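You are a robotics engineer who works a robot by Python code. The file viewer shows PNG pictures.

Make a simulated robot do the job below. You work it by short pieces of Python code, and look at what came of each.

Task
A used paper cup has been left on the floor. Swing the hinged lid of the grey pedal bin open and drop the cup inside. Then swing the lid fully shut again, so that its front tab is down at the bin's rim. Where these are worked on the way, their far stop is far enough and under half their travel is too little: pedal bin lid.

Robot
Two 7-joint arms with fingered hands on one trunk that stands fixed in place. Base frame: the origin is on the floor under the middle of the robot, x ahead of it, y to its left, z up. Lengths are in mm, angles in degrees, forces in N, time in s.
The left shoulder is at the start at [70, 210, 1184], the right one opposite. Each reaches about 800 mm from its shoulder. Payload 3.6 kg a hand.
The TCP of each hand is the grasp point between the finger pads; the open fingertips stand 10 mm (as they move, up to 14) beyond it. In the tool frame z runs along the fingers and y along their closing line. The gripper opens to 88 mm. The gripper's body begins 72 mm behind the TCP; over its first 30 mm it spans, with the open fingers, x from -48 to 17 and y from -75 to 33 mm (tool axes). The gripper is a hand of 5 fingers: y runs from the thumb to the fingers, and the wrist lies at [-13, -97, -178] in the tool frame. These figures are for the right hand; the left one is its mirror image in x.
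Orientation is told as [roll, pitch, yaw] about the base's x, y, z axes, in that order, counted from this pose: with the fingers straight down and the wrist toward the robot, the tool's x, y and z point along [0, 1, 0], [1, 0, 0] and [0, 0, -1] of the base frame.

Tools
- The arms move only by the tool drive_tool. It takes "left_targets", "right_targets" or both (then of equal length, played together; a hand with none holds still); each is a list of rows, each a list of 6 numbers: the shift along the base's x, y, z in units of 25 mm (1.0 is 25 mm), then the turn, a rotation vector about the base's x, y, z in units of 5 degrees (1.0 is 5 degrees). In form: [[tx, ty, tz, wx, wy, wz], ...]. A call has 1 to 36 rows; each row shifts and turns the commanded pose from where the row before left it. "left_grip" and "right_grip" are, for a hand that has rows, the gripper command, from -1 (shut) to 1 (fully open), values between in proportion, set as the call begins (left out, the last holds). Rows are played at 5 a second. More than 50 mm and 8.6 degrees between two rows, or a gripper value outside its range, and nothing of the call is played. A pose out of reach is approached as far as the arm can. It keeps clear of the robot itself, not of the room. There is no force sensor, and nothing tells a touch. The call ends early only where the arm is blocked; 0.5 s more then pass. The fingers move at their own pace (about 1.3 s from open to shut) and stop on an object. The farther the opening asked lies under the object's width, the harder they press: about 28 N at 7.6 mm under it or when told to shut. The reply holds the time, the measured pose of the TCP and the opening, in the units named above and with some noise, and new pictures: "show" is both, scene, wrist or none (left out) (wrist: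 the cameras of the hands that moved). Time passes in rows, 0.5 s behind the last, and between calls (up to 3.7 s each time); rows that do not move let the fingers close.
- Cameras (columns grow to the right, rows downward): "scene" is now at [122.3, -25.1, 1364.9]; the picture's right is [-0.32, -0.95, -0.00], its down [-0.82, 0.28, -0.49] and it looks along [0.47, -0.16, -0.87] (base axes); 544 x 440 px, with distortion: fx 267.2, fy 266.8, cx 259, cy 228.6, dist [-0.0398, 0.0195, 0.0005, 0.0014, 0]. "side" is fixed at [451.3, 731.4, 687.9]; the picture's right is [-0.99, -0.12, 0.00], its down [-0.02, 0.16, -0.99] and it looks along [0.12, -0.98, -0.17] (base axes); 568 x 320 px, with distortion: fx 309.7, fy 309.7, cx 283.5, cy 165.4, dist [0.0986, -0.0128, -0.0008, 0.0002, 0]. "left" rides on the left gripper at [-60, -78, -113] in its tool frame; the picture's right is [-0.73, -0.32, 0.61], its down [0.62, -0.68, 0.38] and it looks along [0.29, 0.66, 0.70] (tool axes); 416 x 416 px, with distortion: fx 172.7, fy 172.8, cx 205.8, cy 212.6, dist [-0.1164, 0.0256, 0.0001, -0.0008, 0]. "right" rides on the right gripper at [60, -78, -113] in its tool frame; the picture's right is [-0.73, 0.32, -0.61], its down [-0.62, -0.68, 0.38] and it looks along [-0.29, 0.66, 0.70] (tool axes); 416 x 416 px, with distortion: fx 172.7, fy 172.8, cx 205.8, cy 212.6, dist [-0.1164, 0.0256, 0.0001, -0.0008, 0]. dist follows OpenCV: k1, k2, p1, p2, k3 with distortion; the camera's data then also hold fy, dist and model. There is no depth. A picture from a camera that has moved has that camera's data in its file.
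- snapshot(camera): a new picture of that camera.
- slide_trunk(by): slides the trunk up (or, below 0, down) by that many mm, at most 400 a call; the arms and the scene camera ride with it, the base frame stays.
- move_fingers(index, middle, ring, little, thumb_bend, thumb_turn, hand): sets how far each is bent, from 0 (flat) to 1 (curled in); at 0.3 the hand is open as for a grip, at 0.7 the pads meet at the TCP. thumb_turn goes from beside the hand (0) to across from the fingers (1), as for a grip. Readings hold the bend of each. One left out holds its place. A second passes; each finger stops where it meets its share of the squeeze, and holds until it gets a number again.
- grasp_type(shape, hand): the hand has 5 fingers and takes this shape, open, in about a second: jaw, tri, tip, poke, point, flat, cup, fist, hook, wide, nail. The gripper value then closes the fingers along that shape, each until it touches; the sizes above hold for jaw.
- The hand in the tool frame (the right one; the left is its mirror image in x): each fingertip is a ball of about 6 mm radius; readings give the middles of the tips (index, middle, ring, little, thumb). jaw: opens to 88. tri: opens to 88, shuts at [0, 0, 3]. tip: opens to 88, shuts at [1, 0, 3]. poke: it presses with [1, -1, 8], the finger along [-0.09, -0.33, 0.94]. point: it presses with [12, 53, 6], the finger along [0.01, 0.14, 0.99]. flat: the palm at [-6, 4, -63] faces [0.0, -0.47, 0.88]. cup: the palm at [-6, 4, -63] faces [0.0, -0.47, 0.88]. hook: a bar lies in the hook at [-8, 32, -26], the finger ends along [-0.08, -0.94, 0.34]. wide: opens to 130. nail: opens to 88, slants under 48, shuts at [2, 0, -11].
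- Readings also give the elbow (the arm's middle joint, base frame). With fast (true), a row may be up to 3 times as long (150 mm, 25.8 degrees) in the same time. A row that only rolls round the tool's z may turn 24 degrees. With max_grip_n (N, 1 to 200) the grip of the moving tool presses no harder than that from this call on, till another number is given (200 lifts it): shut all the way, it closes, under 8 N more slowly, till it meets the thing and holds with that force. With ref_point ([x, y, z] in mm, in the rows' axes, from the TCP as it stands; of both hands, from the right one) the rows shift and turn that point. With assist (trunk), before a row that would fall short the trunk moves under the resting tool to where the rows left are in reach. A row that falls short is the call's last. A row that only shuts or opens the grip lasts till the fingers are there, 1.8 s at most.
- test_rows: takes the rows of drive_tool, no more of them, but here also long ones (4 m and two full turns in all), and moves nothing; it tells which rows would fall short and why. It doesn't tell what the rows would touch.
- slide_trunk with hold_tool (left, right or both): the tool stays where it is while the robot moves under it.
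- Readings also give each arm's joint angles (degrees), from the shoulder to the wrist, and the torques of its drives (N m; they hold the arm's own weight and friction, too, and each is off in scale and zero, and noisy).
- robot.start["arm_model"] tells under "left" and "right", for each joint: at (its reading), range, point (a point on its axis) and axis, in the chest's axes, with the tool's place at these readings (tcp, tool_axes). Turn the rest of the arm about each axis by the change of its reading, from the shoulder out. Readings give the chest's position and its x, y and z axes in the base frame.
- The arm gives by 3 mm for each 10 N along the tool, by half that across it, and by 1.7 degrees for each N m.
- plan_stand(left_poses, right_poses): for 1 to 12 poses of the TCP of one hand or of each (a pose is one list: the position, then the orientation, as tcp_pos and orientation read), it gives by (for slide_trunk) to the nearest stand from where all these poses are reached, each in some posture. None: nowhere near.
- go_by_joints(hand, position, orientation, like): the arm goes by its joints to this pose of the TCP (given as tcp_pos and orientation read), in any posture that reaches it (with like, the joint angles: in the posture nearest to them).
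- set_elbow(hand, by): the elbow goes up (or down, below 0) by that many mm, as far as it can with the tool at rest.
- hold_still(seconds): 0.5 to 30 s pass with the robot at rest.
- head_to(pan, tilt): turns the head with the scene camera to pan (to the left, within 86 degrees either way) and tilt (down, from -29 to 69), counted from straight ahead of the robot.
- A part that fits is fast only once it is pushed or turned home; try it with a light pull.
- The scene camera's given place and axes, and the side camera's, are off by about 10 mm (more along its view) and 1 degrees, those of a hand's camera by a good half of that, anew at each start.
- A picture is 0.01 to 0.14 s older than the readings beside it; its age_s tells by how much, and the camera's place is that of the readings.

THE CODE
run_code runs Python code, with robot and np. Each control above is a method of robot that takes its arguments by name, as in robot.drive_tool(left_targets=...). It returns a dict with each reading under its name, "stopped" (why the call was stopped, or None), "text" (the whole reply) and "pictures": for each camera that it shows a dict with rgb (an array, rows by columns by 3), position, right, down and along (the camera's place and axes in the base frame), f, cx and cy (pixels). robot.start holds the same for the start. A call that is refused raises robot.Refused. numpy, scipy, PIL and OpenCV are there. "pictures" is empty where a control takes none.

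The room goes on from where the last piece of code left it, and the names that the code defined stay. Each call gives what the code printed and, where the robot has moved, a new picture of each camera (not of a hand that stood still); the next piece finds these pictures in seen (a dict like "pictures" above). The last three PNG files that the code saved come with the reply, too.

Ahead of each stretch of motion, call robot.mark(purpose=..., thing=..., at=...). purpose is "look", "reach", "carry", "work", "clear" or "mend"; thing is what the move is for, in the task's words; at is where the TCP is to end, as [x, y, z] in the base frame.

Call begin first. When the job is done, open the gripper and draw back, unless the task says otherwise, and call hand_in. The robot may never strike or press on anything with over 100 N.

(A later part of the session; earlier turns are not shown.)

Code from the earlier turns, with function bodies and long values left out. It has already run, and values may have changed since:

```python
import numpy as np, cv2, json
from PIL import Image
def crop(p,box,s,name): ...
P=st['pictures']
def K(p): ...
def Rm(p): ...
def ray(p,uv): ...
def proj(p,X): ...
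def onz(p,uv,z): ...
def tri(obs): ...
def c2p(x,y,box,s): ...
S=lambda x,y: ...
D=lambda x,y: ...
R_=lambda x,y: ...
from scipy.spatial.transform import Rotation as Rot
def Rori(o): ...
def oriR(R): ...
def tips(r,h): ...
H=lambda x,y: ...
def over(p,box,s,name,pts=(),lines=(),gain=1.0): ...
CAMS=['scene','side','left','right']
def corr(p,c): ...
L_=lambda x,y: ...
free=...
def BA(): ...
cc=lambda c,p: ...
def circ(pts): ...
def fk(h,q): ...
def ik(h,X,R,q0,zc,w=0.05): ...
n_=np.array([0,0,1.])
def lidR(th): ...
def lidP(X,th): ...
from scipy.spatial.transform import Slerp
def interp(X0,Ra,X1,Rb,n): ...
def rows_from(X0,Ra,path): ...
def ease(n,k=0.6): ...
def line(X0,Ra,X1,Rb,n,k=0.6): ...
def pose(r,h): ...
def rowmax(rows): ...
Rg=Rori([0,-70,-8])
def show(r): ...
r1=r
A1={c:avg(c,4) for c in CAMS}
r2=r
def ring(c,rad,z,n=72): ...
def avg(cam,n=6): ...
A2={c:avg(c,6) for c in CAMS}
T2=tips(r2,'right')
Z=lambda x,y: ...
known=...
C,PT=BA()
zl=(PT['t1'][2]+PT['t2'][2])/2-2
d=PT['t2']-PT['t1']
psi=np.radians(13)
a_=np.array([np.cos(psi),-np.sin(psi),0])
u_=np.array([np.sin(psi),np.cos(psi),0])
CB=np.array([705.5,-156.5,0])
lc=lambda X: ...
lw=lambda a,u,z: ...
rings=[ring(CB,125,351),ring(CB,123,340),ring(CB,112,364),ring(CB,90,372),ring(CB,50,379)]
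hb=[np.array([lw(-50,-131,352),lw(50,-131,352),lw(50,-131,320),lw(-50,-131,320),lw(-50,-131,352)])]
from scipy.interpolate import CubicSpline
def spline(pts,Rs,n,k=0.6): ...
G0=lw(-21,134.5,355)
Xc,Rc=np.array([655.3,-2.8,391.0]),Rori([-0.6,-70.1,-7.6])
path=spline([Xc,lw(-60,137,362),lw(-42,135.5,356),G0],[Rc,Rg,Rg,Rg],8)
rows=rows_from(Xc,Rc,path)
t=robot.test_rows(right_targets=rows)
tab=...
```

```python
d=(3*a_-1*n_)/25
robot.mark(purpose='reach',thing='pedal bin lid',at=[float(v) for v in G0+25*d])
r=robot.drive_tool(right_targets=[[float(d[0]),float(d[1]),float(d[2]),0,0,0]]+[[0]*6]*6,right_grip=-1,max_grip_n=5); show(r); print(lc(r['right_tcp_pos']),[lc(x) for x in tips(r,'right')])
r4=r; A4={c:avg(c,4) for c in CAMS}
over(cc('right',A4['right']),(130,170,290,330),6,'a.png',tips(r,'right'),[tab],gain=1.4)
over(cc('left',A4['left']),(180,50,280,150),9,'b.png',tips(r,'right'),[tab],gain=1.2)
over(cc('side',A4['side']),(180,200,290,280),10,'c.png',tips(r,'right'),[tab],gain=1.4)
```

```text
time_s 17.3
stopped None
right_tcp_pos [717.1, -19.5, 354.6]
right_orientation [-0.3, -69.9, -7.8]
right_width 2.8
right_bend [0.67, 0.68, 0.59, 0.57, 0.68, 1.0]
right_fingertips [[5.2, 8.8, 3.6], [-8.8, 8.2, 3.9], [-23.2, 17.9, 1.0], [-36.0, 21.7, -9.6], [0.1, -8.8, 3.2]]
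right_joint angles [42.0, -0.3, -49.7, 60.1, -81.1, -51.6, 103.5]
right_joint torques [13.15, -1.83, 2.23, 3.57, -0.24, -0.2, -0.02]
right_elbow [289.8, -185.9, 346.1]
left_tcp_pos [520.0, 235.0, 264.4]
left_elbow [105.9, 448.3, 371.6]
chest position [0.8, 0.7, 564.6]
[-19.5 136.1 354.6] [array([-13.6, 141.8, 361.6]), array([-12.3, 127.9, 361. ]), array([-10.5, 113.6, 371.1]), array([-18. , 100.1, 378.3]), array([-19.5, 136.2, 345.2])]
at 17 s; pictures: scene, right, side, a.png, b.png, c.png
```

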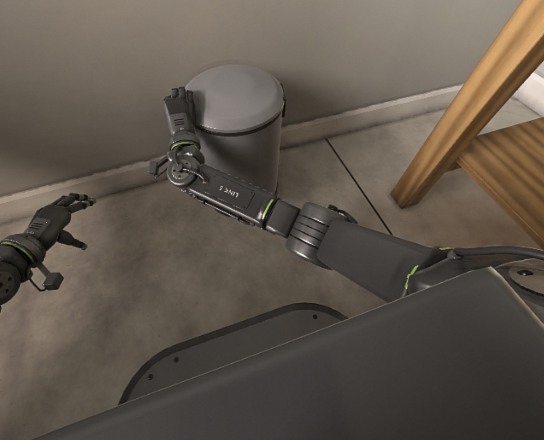

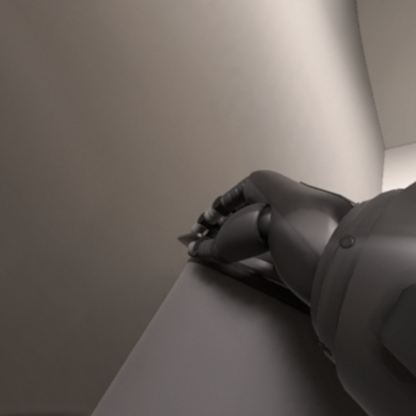

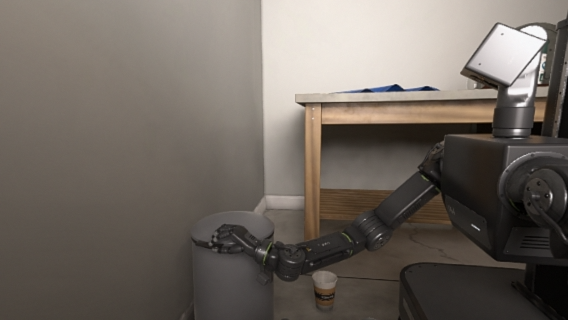

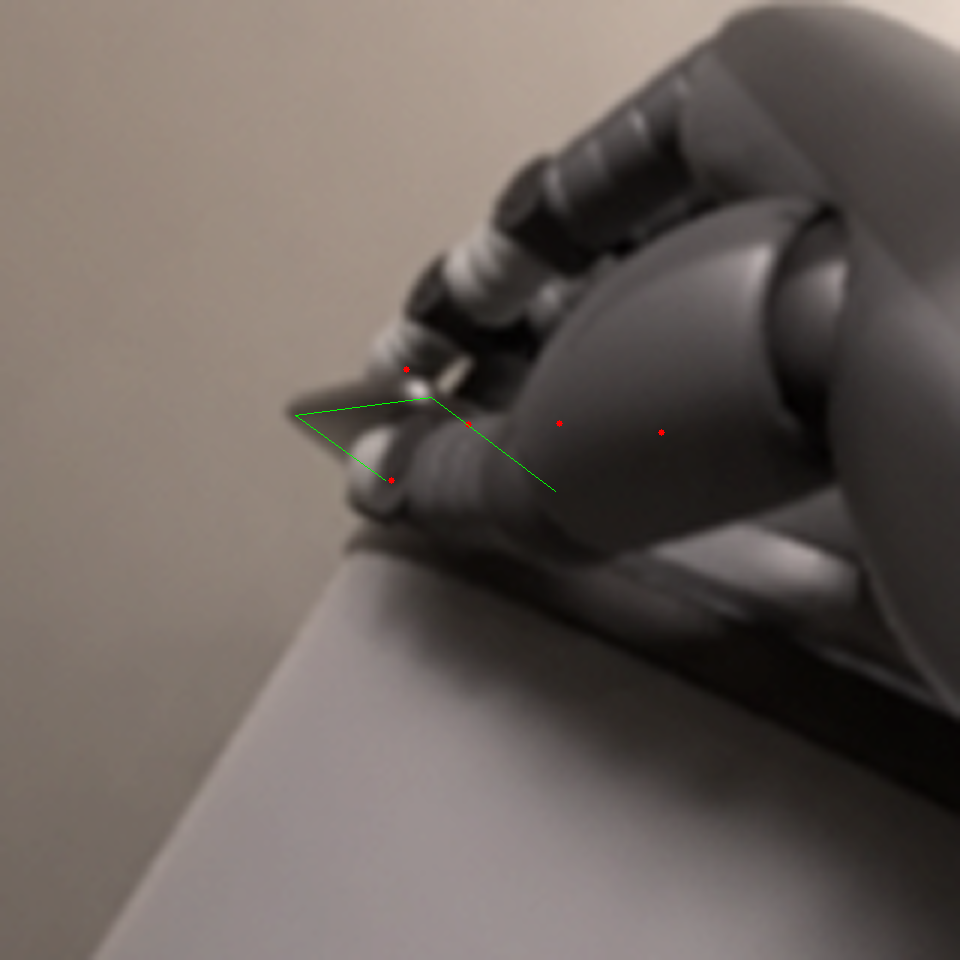

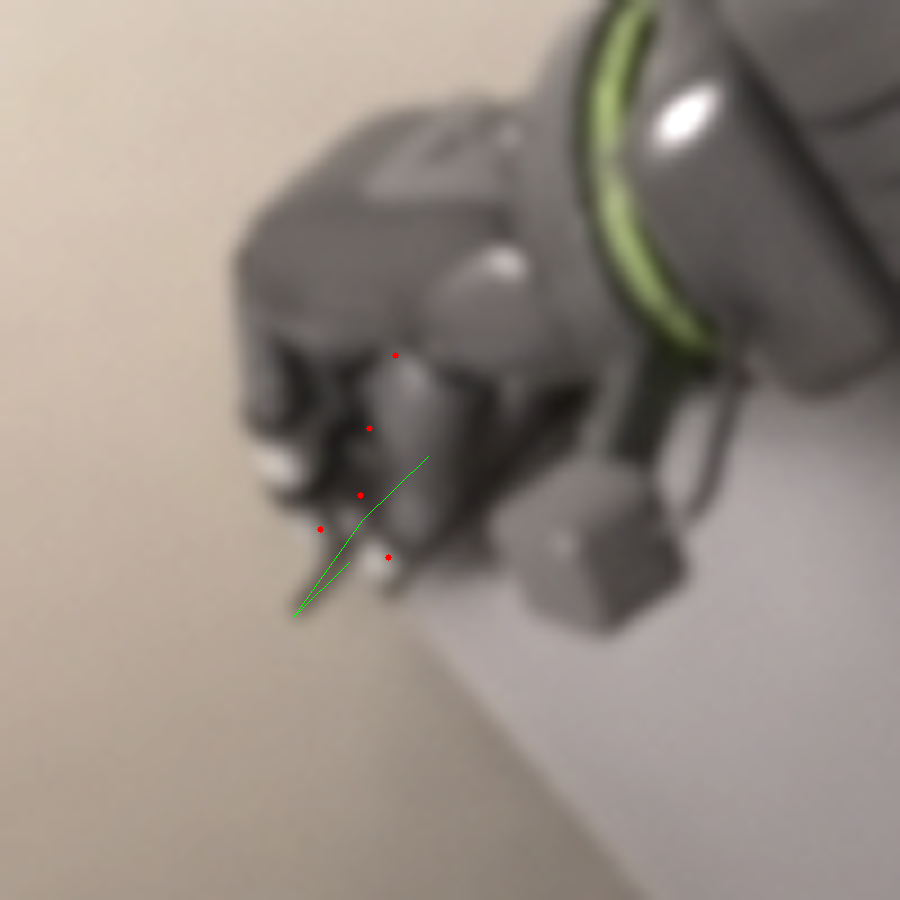

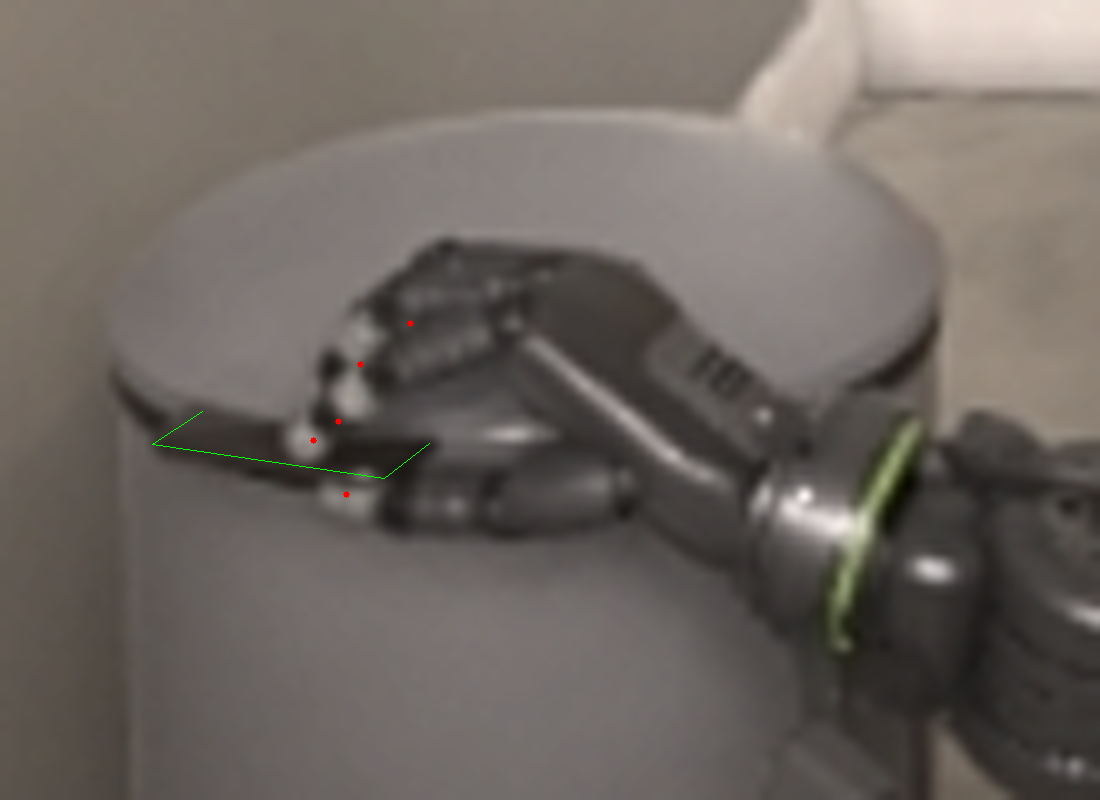

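```python
HG=lw(0,-122,349.5)
GX=lw(-19,135.5,354.6); GR=Rori([-0.2,-69.9,-7.9])
def arc(t0,t1,n,k=0.6): return [(lidP(GX,t),lidR(t)@GR) for t in t0+(t1-t0)*ease(n,k)]
print(robot.test_rows(right_targets=rows_from(GX,GR,arc(0,105,24)))['text'])
rows=rows_from(GX,GR,arc(0,45,13)); print(rowmax(rows))
robot.mark(purpose='work',thing='pedal bin lid',at=[float(v) for v in lidP(GX,45)])
r=robot.drive_tool(right_targets=rows); show(r); print(lidP(GX,45))
def lidviews(th,r):
    A={c:avg(c,3) for c in CAMS}
    Lr=[np.array([lidP(x,th) for x in L]) for L in (tab,ring(CB,125,351))]+[ring(CB,123,340)]
    over(cc('right',A['right']),(130,170,290,330),6,'a.png',tips(r,'right'),Lr[:1],gain=1.4)
    over(cc('scene',A['scene']),(150,0,350,220),5,'b.png',[],Lr+[ring(CB,123,0)],gain=1.2)
    over(cc('side',A['side']),(160,110,320,290),6,'c.png',[],Lr,gain=1.4)
    return A
r5=r; A5=lidviews(45,r)
```

```text
every row is in reach
right fingertips at the last pose, as now bent (base frame): [[648.0, -350.0, 601.0], [650.0, -346.0, 587.0], [651.0, -353.0, 571.0], [642.0, -355.0, 556.0], [646.0, -332.0, 599.0]]
(np.float64(20.2), np.float64(4.5))
time_s 20.5
stopped None
right_tcp_pos [698.6, -96.0, 537.1]
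right_orientation [75.6, -43.2, -75.2]
right_width 3.0
right_bend [0.69, 0.69, 0.6, 0.58, 0.69, 1.0]
right_fingertips [[5.3, 6.8, 3.3], [-9.5, 7.1, 2.0], [-23.7, 18.5, 0.0], [-36.0, 21.7, -9.6], [-0.3, -8.5, 3.2]]
right_joint angles [45.8, 6.4, -37.7, 89.1, -56.8, -62.1, 110.5]
right_joint torques [13.57, 0.34, 3.63, 3.67, -0.52, -0.01, -0.02]
right_elbow [311.1, -226.1, 367.7]
left_tcp_pos [520.1, 235.0, 264.5]
left_elbow [105.3, 445.2, 368.9]
chest position [0.3, 1.2, 563.0]
[699.69079873 -97.19959699 535.18624074]
at 20 s; pictures: scene, right, side, a.png, b.png, c.png
```

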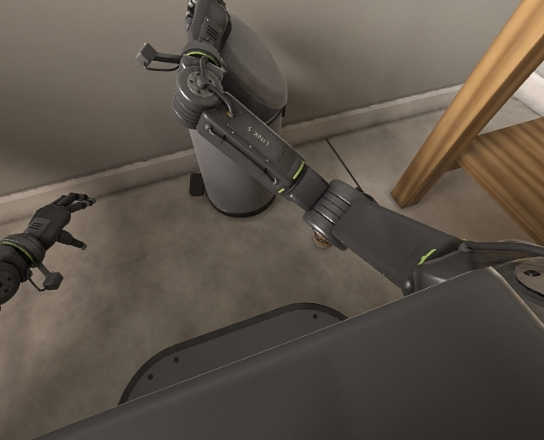

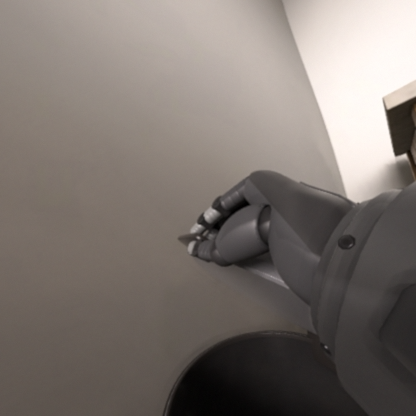

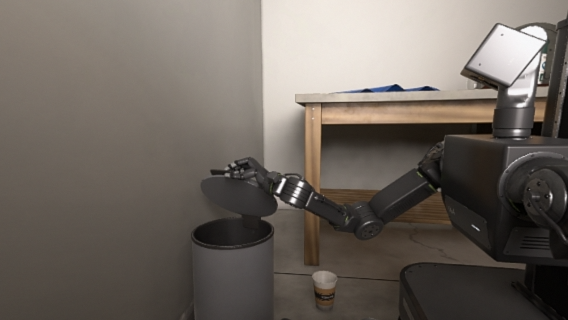

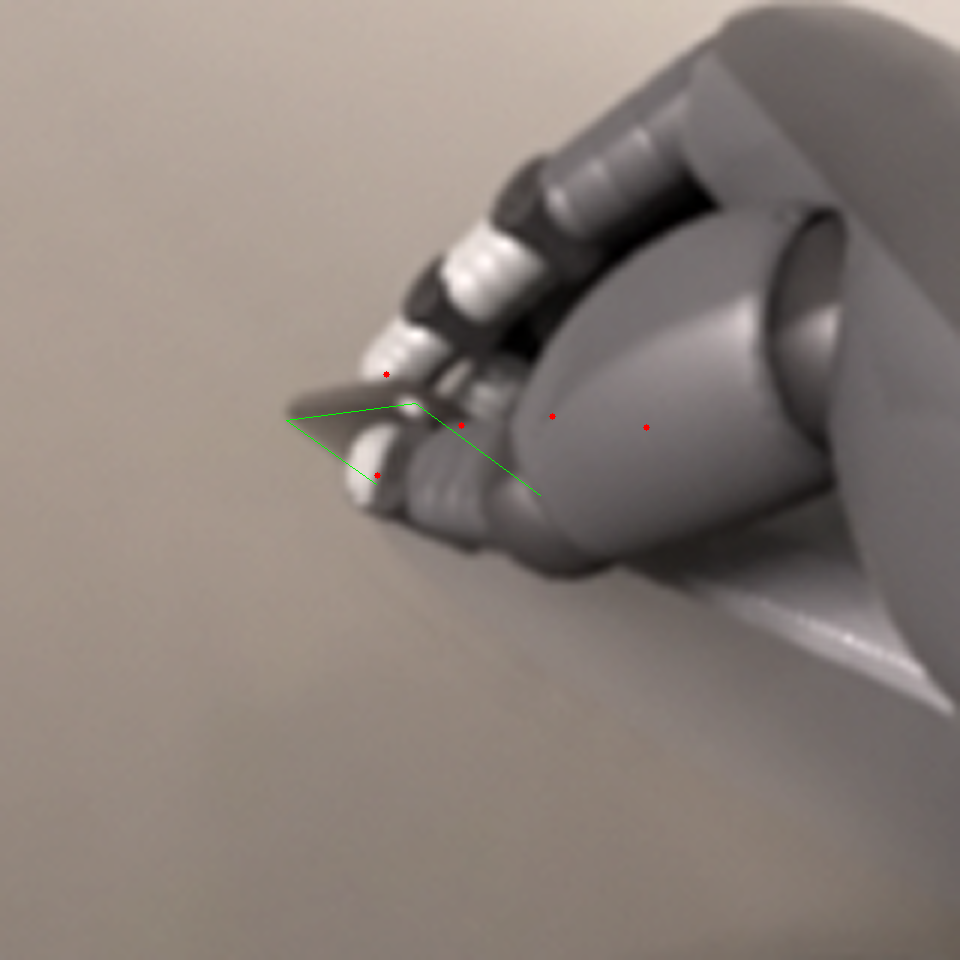

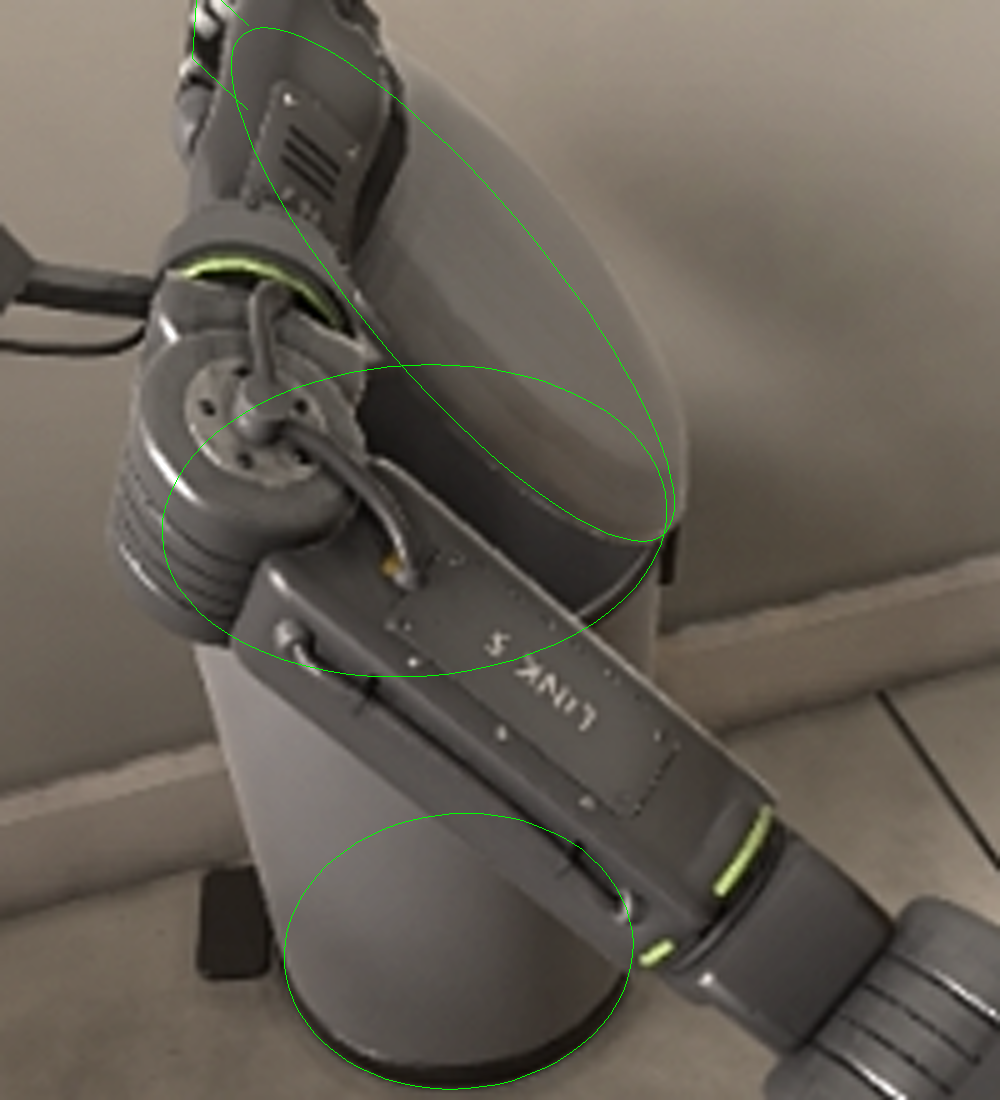

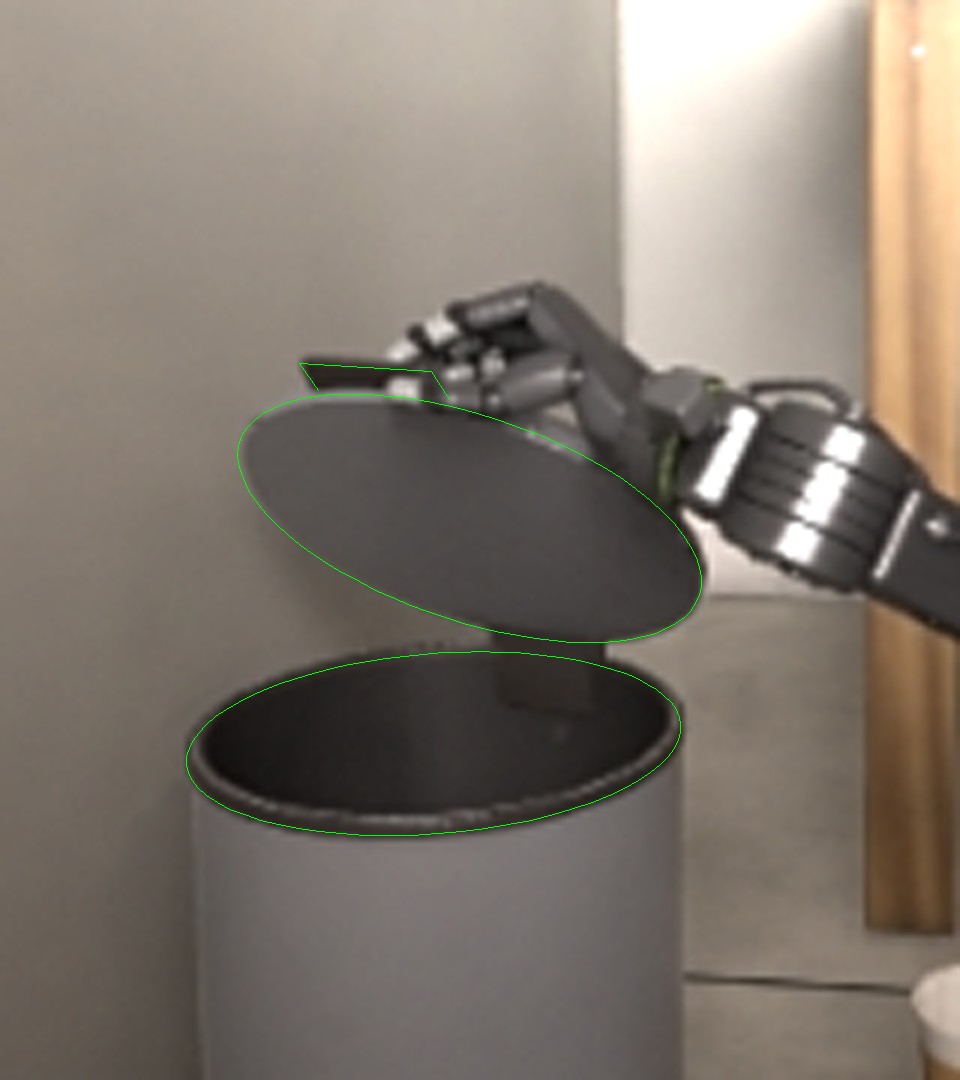

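```python
def shift(pa,pb,box):
    g=lambda p:cv2.GaussianBlur(cv2.cvtColor(p['rgb'].astype(np.uint8),cv2.COLOR_RGB2GRAY).astype(np.float32),(0,0),0.7)
    a=g(pa)[box[1]:box[3],box[0]:box[2]]; m=8
    b=g(pb)[max(box[1]-m,0):box[3]+m,box[0]-m:box[2]+m]
    W=np.array([[1,0,m],[0,1,m]],np.float32)
    try:
        c,W=cv2.findTransformECC(a,b,W,cv2.MOTION_TRANSLATION,(3,100,1e-5),None,1); return np.round(W[:,2]-m,2),round(c,3)
    except cv2.error: return np.array([9,9]),0
def check(th,r,A=None):
    A=A or {c:avg(c,2) for c in ('side','right','scene')}
    s1=shift(A5['side'],A['side'],(188,232,262,256)); s2=shift(A5['right'],A['right'],(174,230,192,246)); s3=shift(A5['scene'],A['scene'],(186,170,280,222))
    e=(np.array(r['right_tcp_pos'])-lidP(GX,th))@lidR(th)
    print(th,'bin side',s1,'tab in hand',s2,'bin foot',s3,'tcp err a,u,n',np.round([e@a_,e@u_,e@n_],1),'bend',r['right_bend'],'tq',r['right_joint torques'])
    return s1,s2,s3
rows=rows_from(lidP(GX,45),lidR(45)@GR,arc(45,72,8))
robot.mark(purpose='work',thing='pedal bin lid',at=[float(v) for v in lidP(GX,72)])
r=robot.drive_tool(right_targets=rows); show(r); TH=72
A6=lidviews(72,r); check(72,r,A6)
```

```text
time_s 22.6
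stopped None
right_tcp_pos [675.8, -199.3, 596.3]
right_orientation [88.5, -18.7, -81.9]
right_width 0.2
right_bend [0.69, 0.68, 0.59, 0.57, 0.72, 1.0]
right_fingertips [[5.3, 5.8, 3.7], [-8.3, 8.1, 2.9], [-23.7, 18.5, 0.0], [-36.0, 21.7, -9.6], [-0.5, -8.4, 3.0]]
right_joint angles [44.0, 9.8, -22.7, 101.9, -44.0, -65.1, 117.1]
right_joint torques [12.48, 0.3, 2.65, 2.62, -0.27, 0.37, -0.11]
right_elbow [301.4, -254.1, 364.4]
left_tcp_pos [520.0, 235.0, 264.5]
left_elbow [105.3, 445.2, 368.9]
chest position [0.2, 1.0, 562.9]
72 bin side (array([ 0.8 , -0.61], dtype=float32), 0.997) tab in hand (array([0.18, 0.62], dtype=float32), 0.985) bin foot (array([1.25, 0.05], dtype=float32), 0.954) tcp err a,u,n [-0.3 -0.   1.2] bend [0.69, 0.68, 0.59, 0.57, 0.72, 1.0] tq [12.48, 0.3, 2.65, 2.62, -0.27, 0.37, -0.11]
at 23 s; pictures: scene, right, side, a.png, b.png, c.png
```

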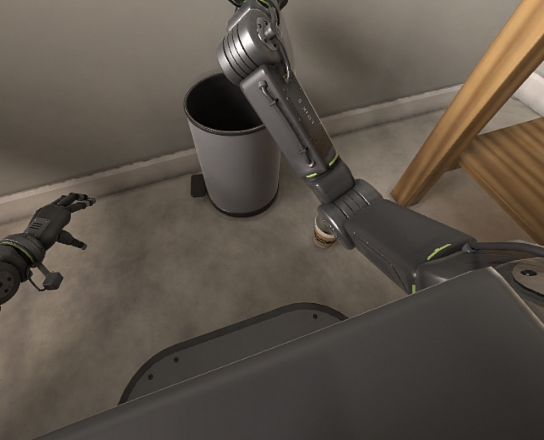

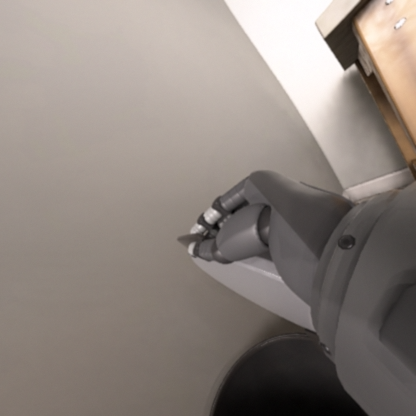

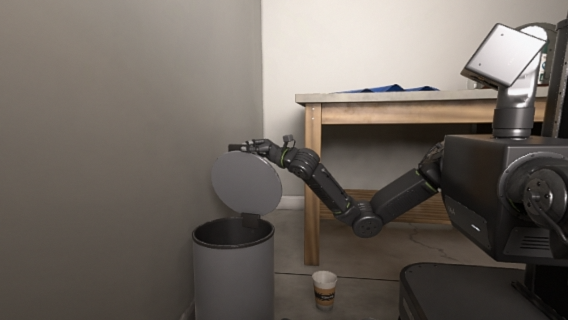

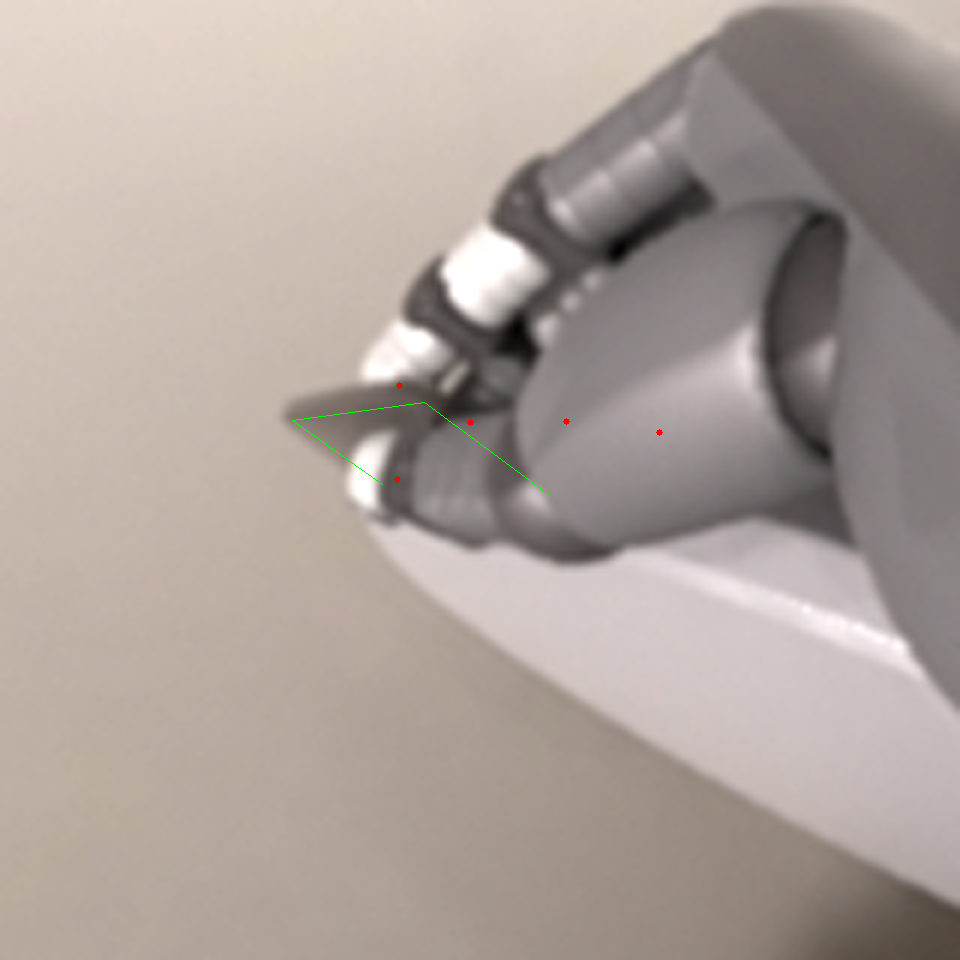

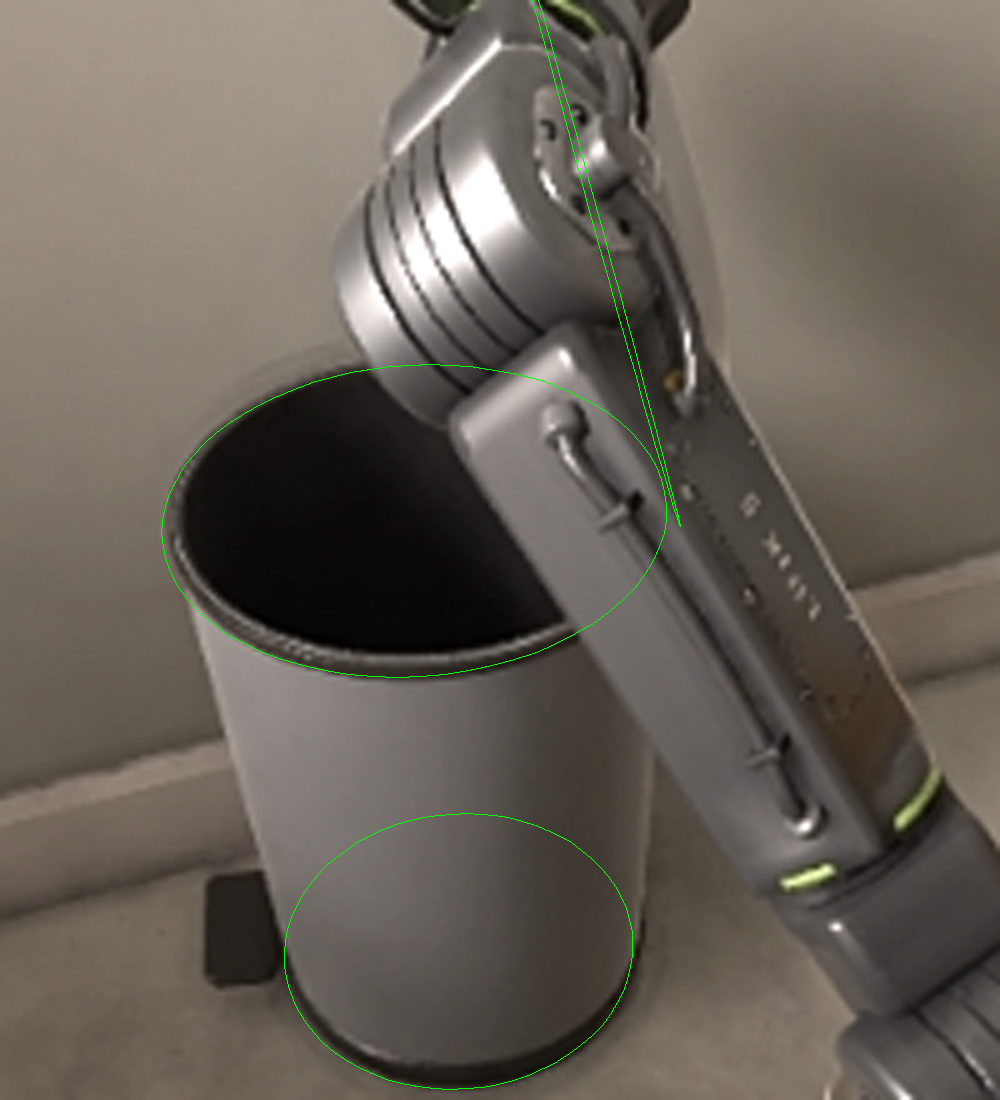

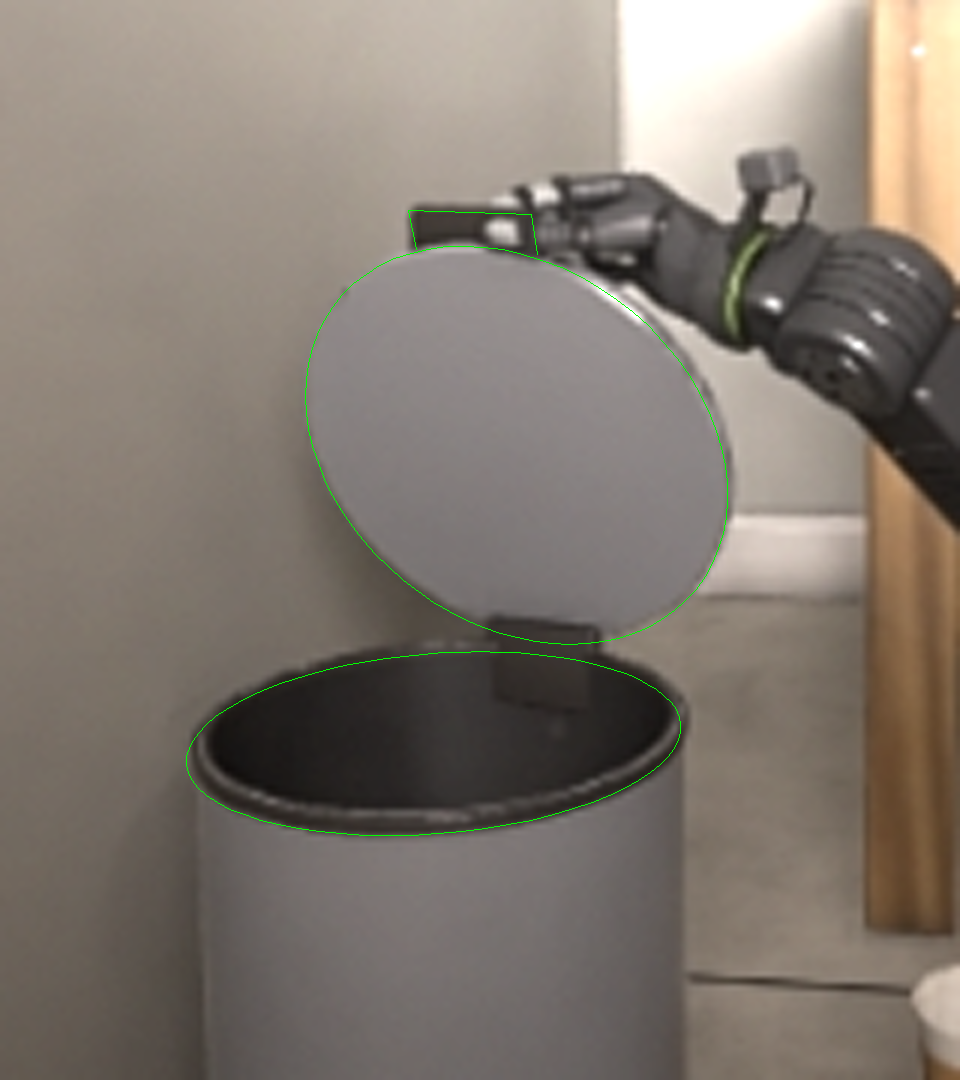

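```python
def pair(pa,pb,box,s,name,gain=1.3):
    a=over(pa,box,s,None,gain=gain); b=over(pb,box,s,None,gain=gain)
    ga,gb=a.mean(2),b.mean(2); d=np.clip(128+3*(gb-ga),0,255).astype(np.uint8)
    Image.fromarray(np.hstack([a,b,np.dstack([d]*3)])).save(name)
pair(A5['scene'],A6['scene'],(175,60,295,230),4,'a.png')
pair(A5['left'],A6['left'],(200,10,400,230),3,'b.png')
pair(A5['side'],A6['side'],(180,200,290,320),4,'c.png')
for nm,c,box in [('pedal','scene',(186,178,205,200)),('foot','scene',(212,200,275,222)),('crack','scene',(285,105,345,150)),('leg','scene',(385,170,430,212)),('Lpedal','left',(272,195,312,222)),('Lfoot','left',(340,140,390,205)),('Lrim','left',(216,85,250,125)),('Lwall','left',(215,195,270,270)),('rimL','side',(188,222,215,250)),('rimR','side',(255,222,280,250))]:
    print(nm,shift(A5[c],A6[c],box), shift(A2[c],A5[c],box))
print([A['scene']['position'] for A in (A2,A5,A6)],[A['left']['position'] for A in (A2,A5,A6)])
```

```text
pedal (array([1.37, 0.95], dtype=float32), 0.991) (array([-3.16, -7.87], dtype=float32), 0.534)
foot (array([ 1.11, -0.11], dtype=float32), 0.998) (array([-17.28, -13.49], dtype=float32), 0.323)
crack (array([2.67, 1.85], dtype=float32), 0.301) (array([ 0.05, -0.07], dtype=float32), 0.972)
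leg (array([ 2.88, -4.05], dtype=float32), 0.792) (array([ 1.22, -1.52], dtype=float32), 0.896)
Lpedal (array([ 1.44, -0.76], dtype=float32), 0.994) (array([-0.21, -0.27], dtype=float32), 0.999)
Lfoot (array([ 0.97, -1.13], dtype=float32), 0.999) (array([-0.47, -0.09], dtype=float32), 0.998)
Lrim (array([ 1.35, -1.19], dtype=float32), 0.99) (array([-1.33,  1.73], dtype=float32), 0.704)
Lwall (array([0.05, 0.  ], dtype=float32), 0.999) (array([-0.3 , -0.18], dtype=float32), 0.995)
rimL (array([ 0.89, -0.47], dtype=float32), 0.997) (array([9, 9]), 0)
rimR (array([ 0.36, -0.45], dtype=float32), 0.997) (array([9, 9]), 0)
[array([121.7, -22.6, 745.4]), array([121.6, -22.6, 744.6]), array([121.4, -22.8, 744.6])] [array([381.7, 245.1, 324.4]), array([383.2, 244.9, 323.6]), array([383.1, 244.9, 323.6])]
at 23 s; pictures: a.png, b.png, c.png
```

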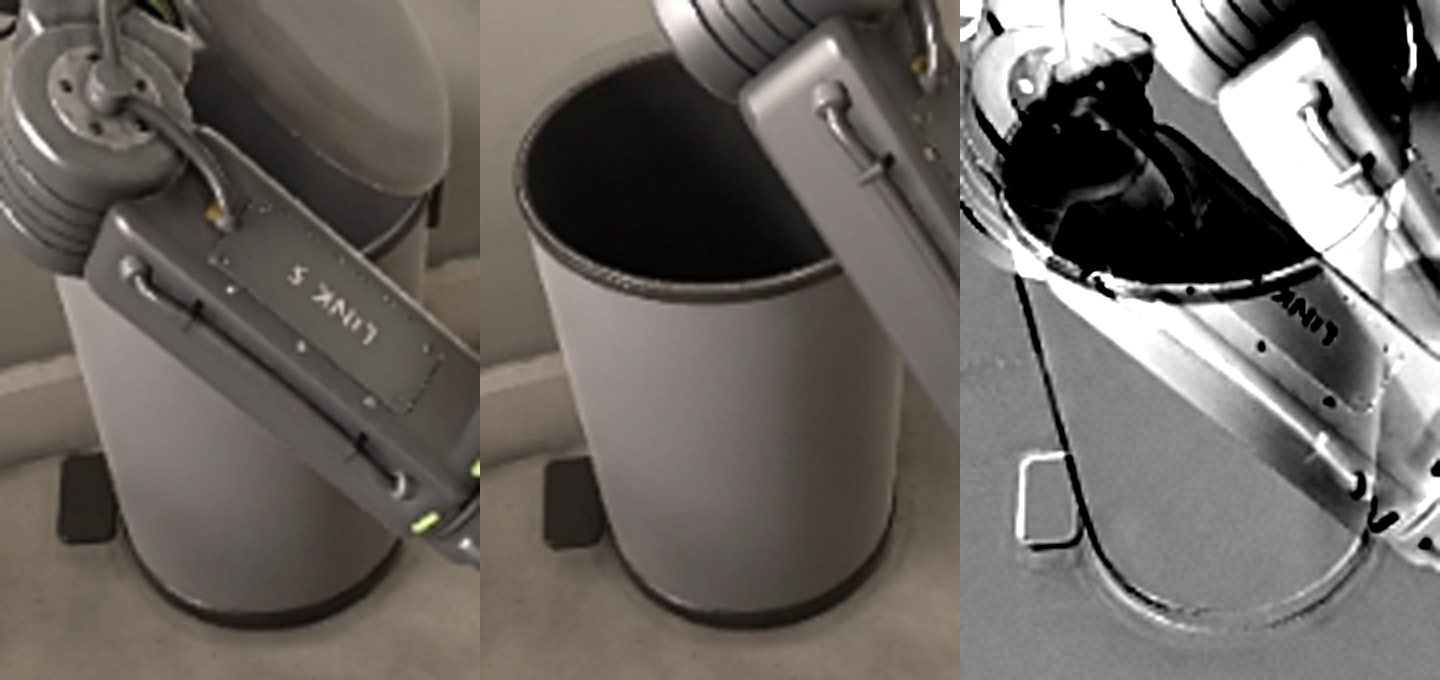

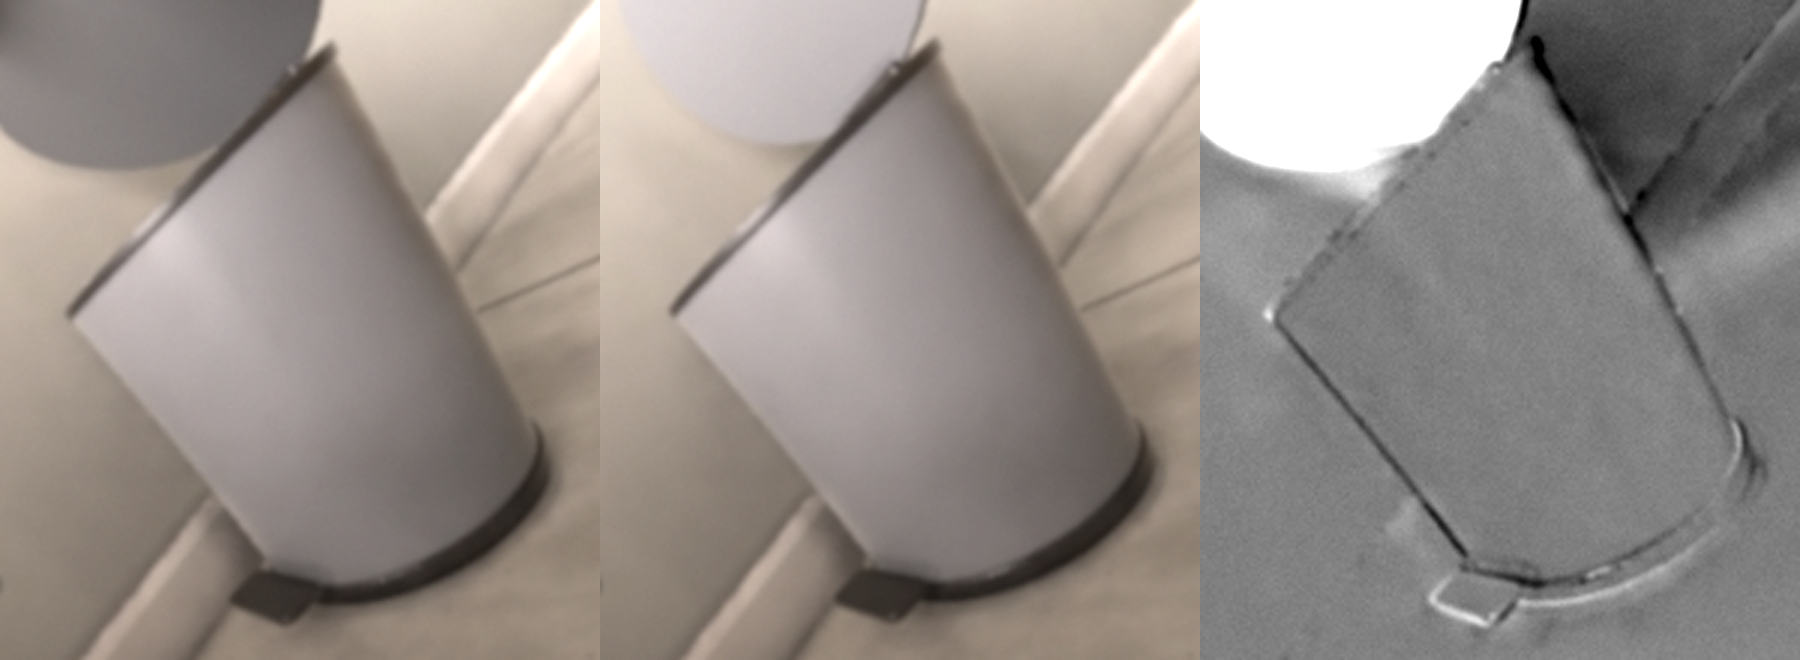

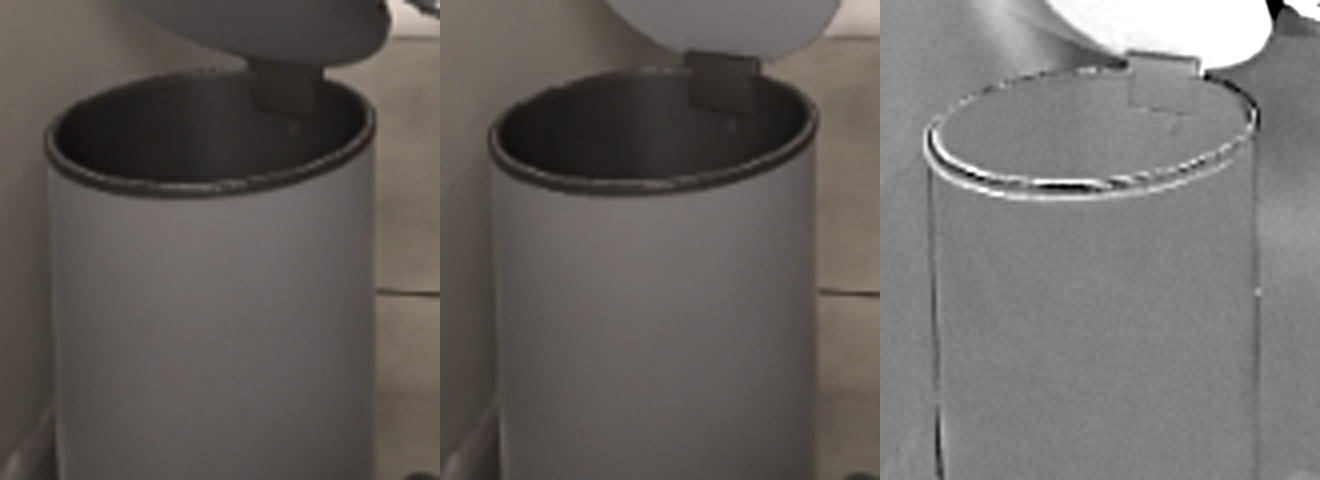

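```python
CB0,HG0,a0,u0,GX0,GR0=CB.copy(),HG.copy(),a_.copy(),u_.copy(),GX.copy(),GR.copy()
Xcmd,Rcmd=lidP(GX,72),lidR(72)@GR
CB=CB0-4.3*u0-1.2*a0; psi=np.radians(12.0); a_=np.array([np.cos(psi),-np.sin(psi),0]); u_=np.array([np.sin(psi),np.cos(psi),0])
HG=lw(0,-122,349.5); tab=np.array([lw(-35,120,354.5),lw(-35,142.5,354.5),lw(35,142.5,354.5),lw(35,120,354.5)])
TH=71.; GX=lidP(Xcmd,-TH); GR=lidR(-TH)@Rcmd; print('grip in lid frame',lc(GX))
Aref=A6
def check(th,r):
    A={c:avg(c,2) for c in ('side','right','scene','left')}
    s=[shift(Aref['side'],A['side'],(188,232,262,256)),shift(Aref['right'],A['right'],(174,230,192,246)),shift(Aref['scene'],A['scene'],(186,178,205,200)),shift(Aref['scene'],A['scene'],(178,85,215,135)),shift(Aref['left'],A['left'],(272,195,312,222))]
    e=(np.array(r['right_tcp_pos'])-lidP(GX,th))@lidR(th)
    print(th,'rim side',s[0][0],'tab',s[1][0],'pedal',s[2][0],'rim scene',s[3][0],'Lpedal',s[4][0],'err',np.round([e@a_,e@u_,e@n_],1),'bend',r['right_bend'],r['right_fingertips'][4],r['right_joint torques'])
    return A,max(np.abs(s[3][0]).max(),np.abs(s[0][0]).max()*1.5),np.abs(s[1][0]).max()
robot.mark(purpose='work',thing='pedal bin lid',at=[float(v) for v in lidP(GX,100)])
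for t1 in (77,82,87,91):
    r=robot.drive_tool(right_targets=rows_from(lidP(GX,TH),lidR(TH)@GR,arc(TH,t1,2,0)),max_grip_n=3); TH=t1
    A,b,t=check(TH,r)
    if b>1.0 or t>2.0 or r['stopped']: break
show(r); A7=lidviews(TH,r)
```

```text
grip in lid frame [-18.5 136.9 354.7]
77 rim side [0.02 0.  ] tab [-0.05 -0.11] pedal [-0.01 -0.09] rim scene [-0.01 -0.14] Lpedal [-0.01  0.02] err [-0.8  1.3  0.4] bend [0.69, 0.68, 0.59, 0.57, 0.69, 1.0] [-0.2, -9.1, 2.9] [13.33, 0.19, 1.84, 2.76, -0.35, 0.38, -0.06]
82 rim side [ 0.   -0.01] tab [ 0.23 -0.4 ] pedal [ 0.03 -0.01] rim scene [ 0.02 -0.04] Lpedal [-0.01  0.01] err [-0.5  0.3  0.9] bend [0.7, 0.68, 0.59, 0.57, 0.69, 1.0] [-0.2, -9.1, 2.9] [11.79, 0.81, 1.91, 2.23, -0.11, 0.09, -0.11]
87 rim side [0.01 0.01] tab [-0.06 -0.24] pedal [0.08 0.16] rim scene [0.07 0.2 ] Lpedal [0.02 0.01] err [-0.7  0.4  1.2] bend [0.68, 0.69, 0.6, 0.57, 0.68, 1.0] [-0.2, -9.1, 2.9] [11.61, 0.98, 1.51, 2.5, -0.1, 0.36, -0.11]
91 rim side [-0.02  0.  ] tab [-0.04 -0.28] pedal [0.08 0.11] rim scene [0.08 0.21] Lpedal [-0.03  0.01] err [-0.8  0.7 -0.1] bend [0.68, 0.69, 0.6, 0.57, 0.68, 1.0] [-0.2, -9.1, 2.9] [11.01, 0.81, 0.99, 2.01, 0.0, 0.19, -0.15]
time_s 26.3
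stopped None
right_tcp_pos [657.1, -285.2, 608.9]
right_orientation [95.2, -0.2, -83.0]
right_width 2.8
right_bend [0.68, 0.69, 0.6, 0.57, 0.68, 1.0]
right_fingertips [[4.9, 6.6, 3.8], [-8.3, 8.1, 2.9], [-23.7, 18.5, 0.0], [-36.0, 21.7, -9.6], [-0.2, -9.1, 2.9]]
right_joint angles [41.3, 12.4, -9.6, 107.7, -32.4, -65.9, 123.3]
right_joint torques [11.01, 0.81, 0.99, 2.01, 0.0, 0.19, -0.15]
right_elbow [292.3, -271.1, 360.1]
left_tcp_pos [520.0, 234.9, 264.5]
left_elbow [109.2, 445.5, 371.7]
chest position [0.1, 0.9, 563.3]
at 26 s; pictures: scene, right, side, a.png, b.png, c.png
```

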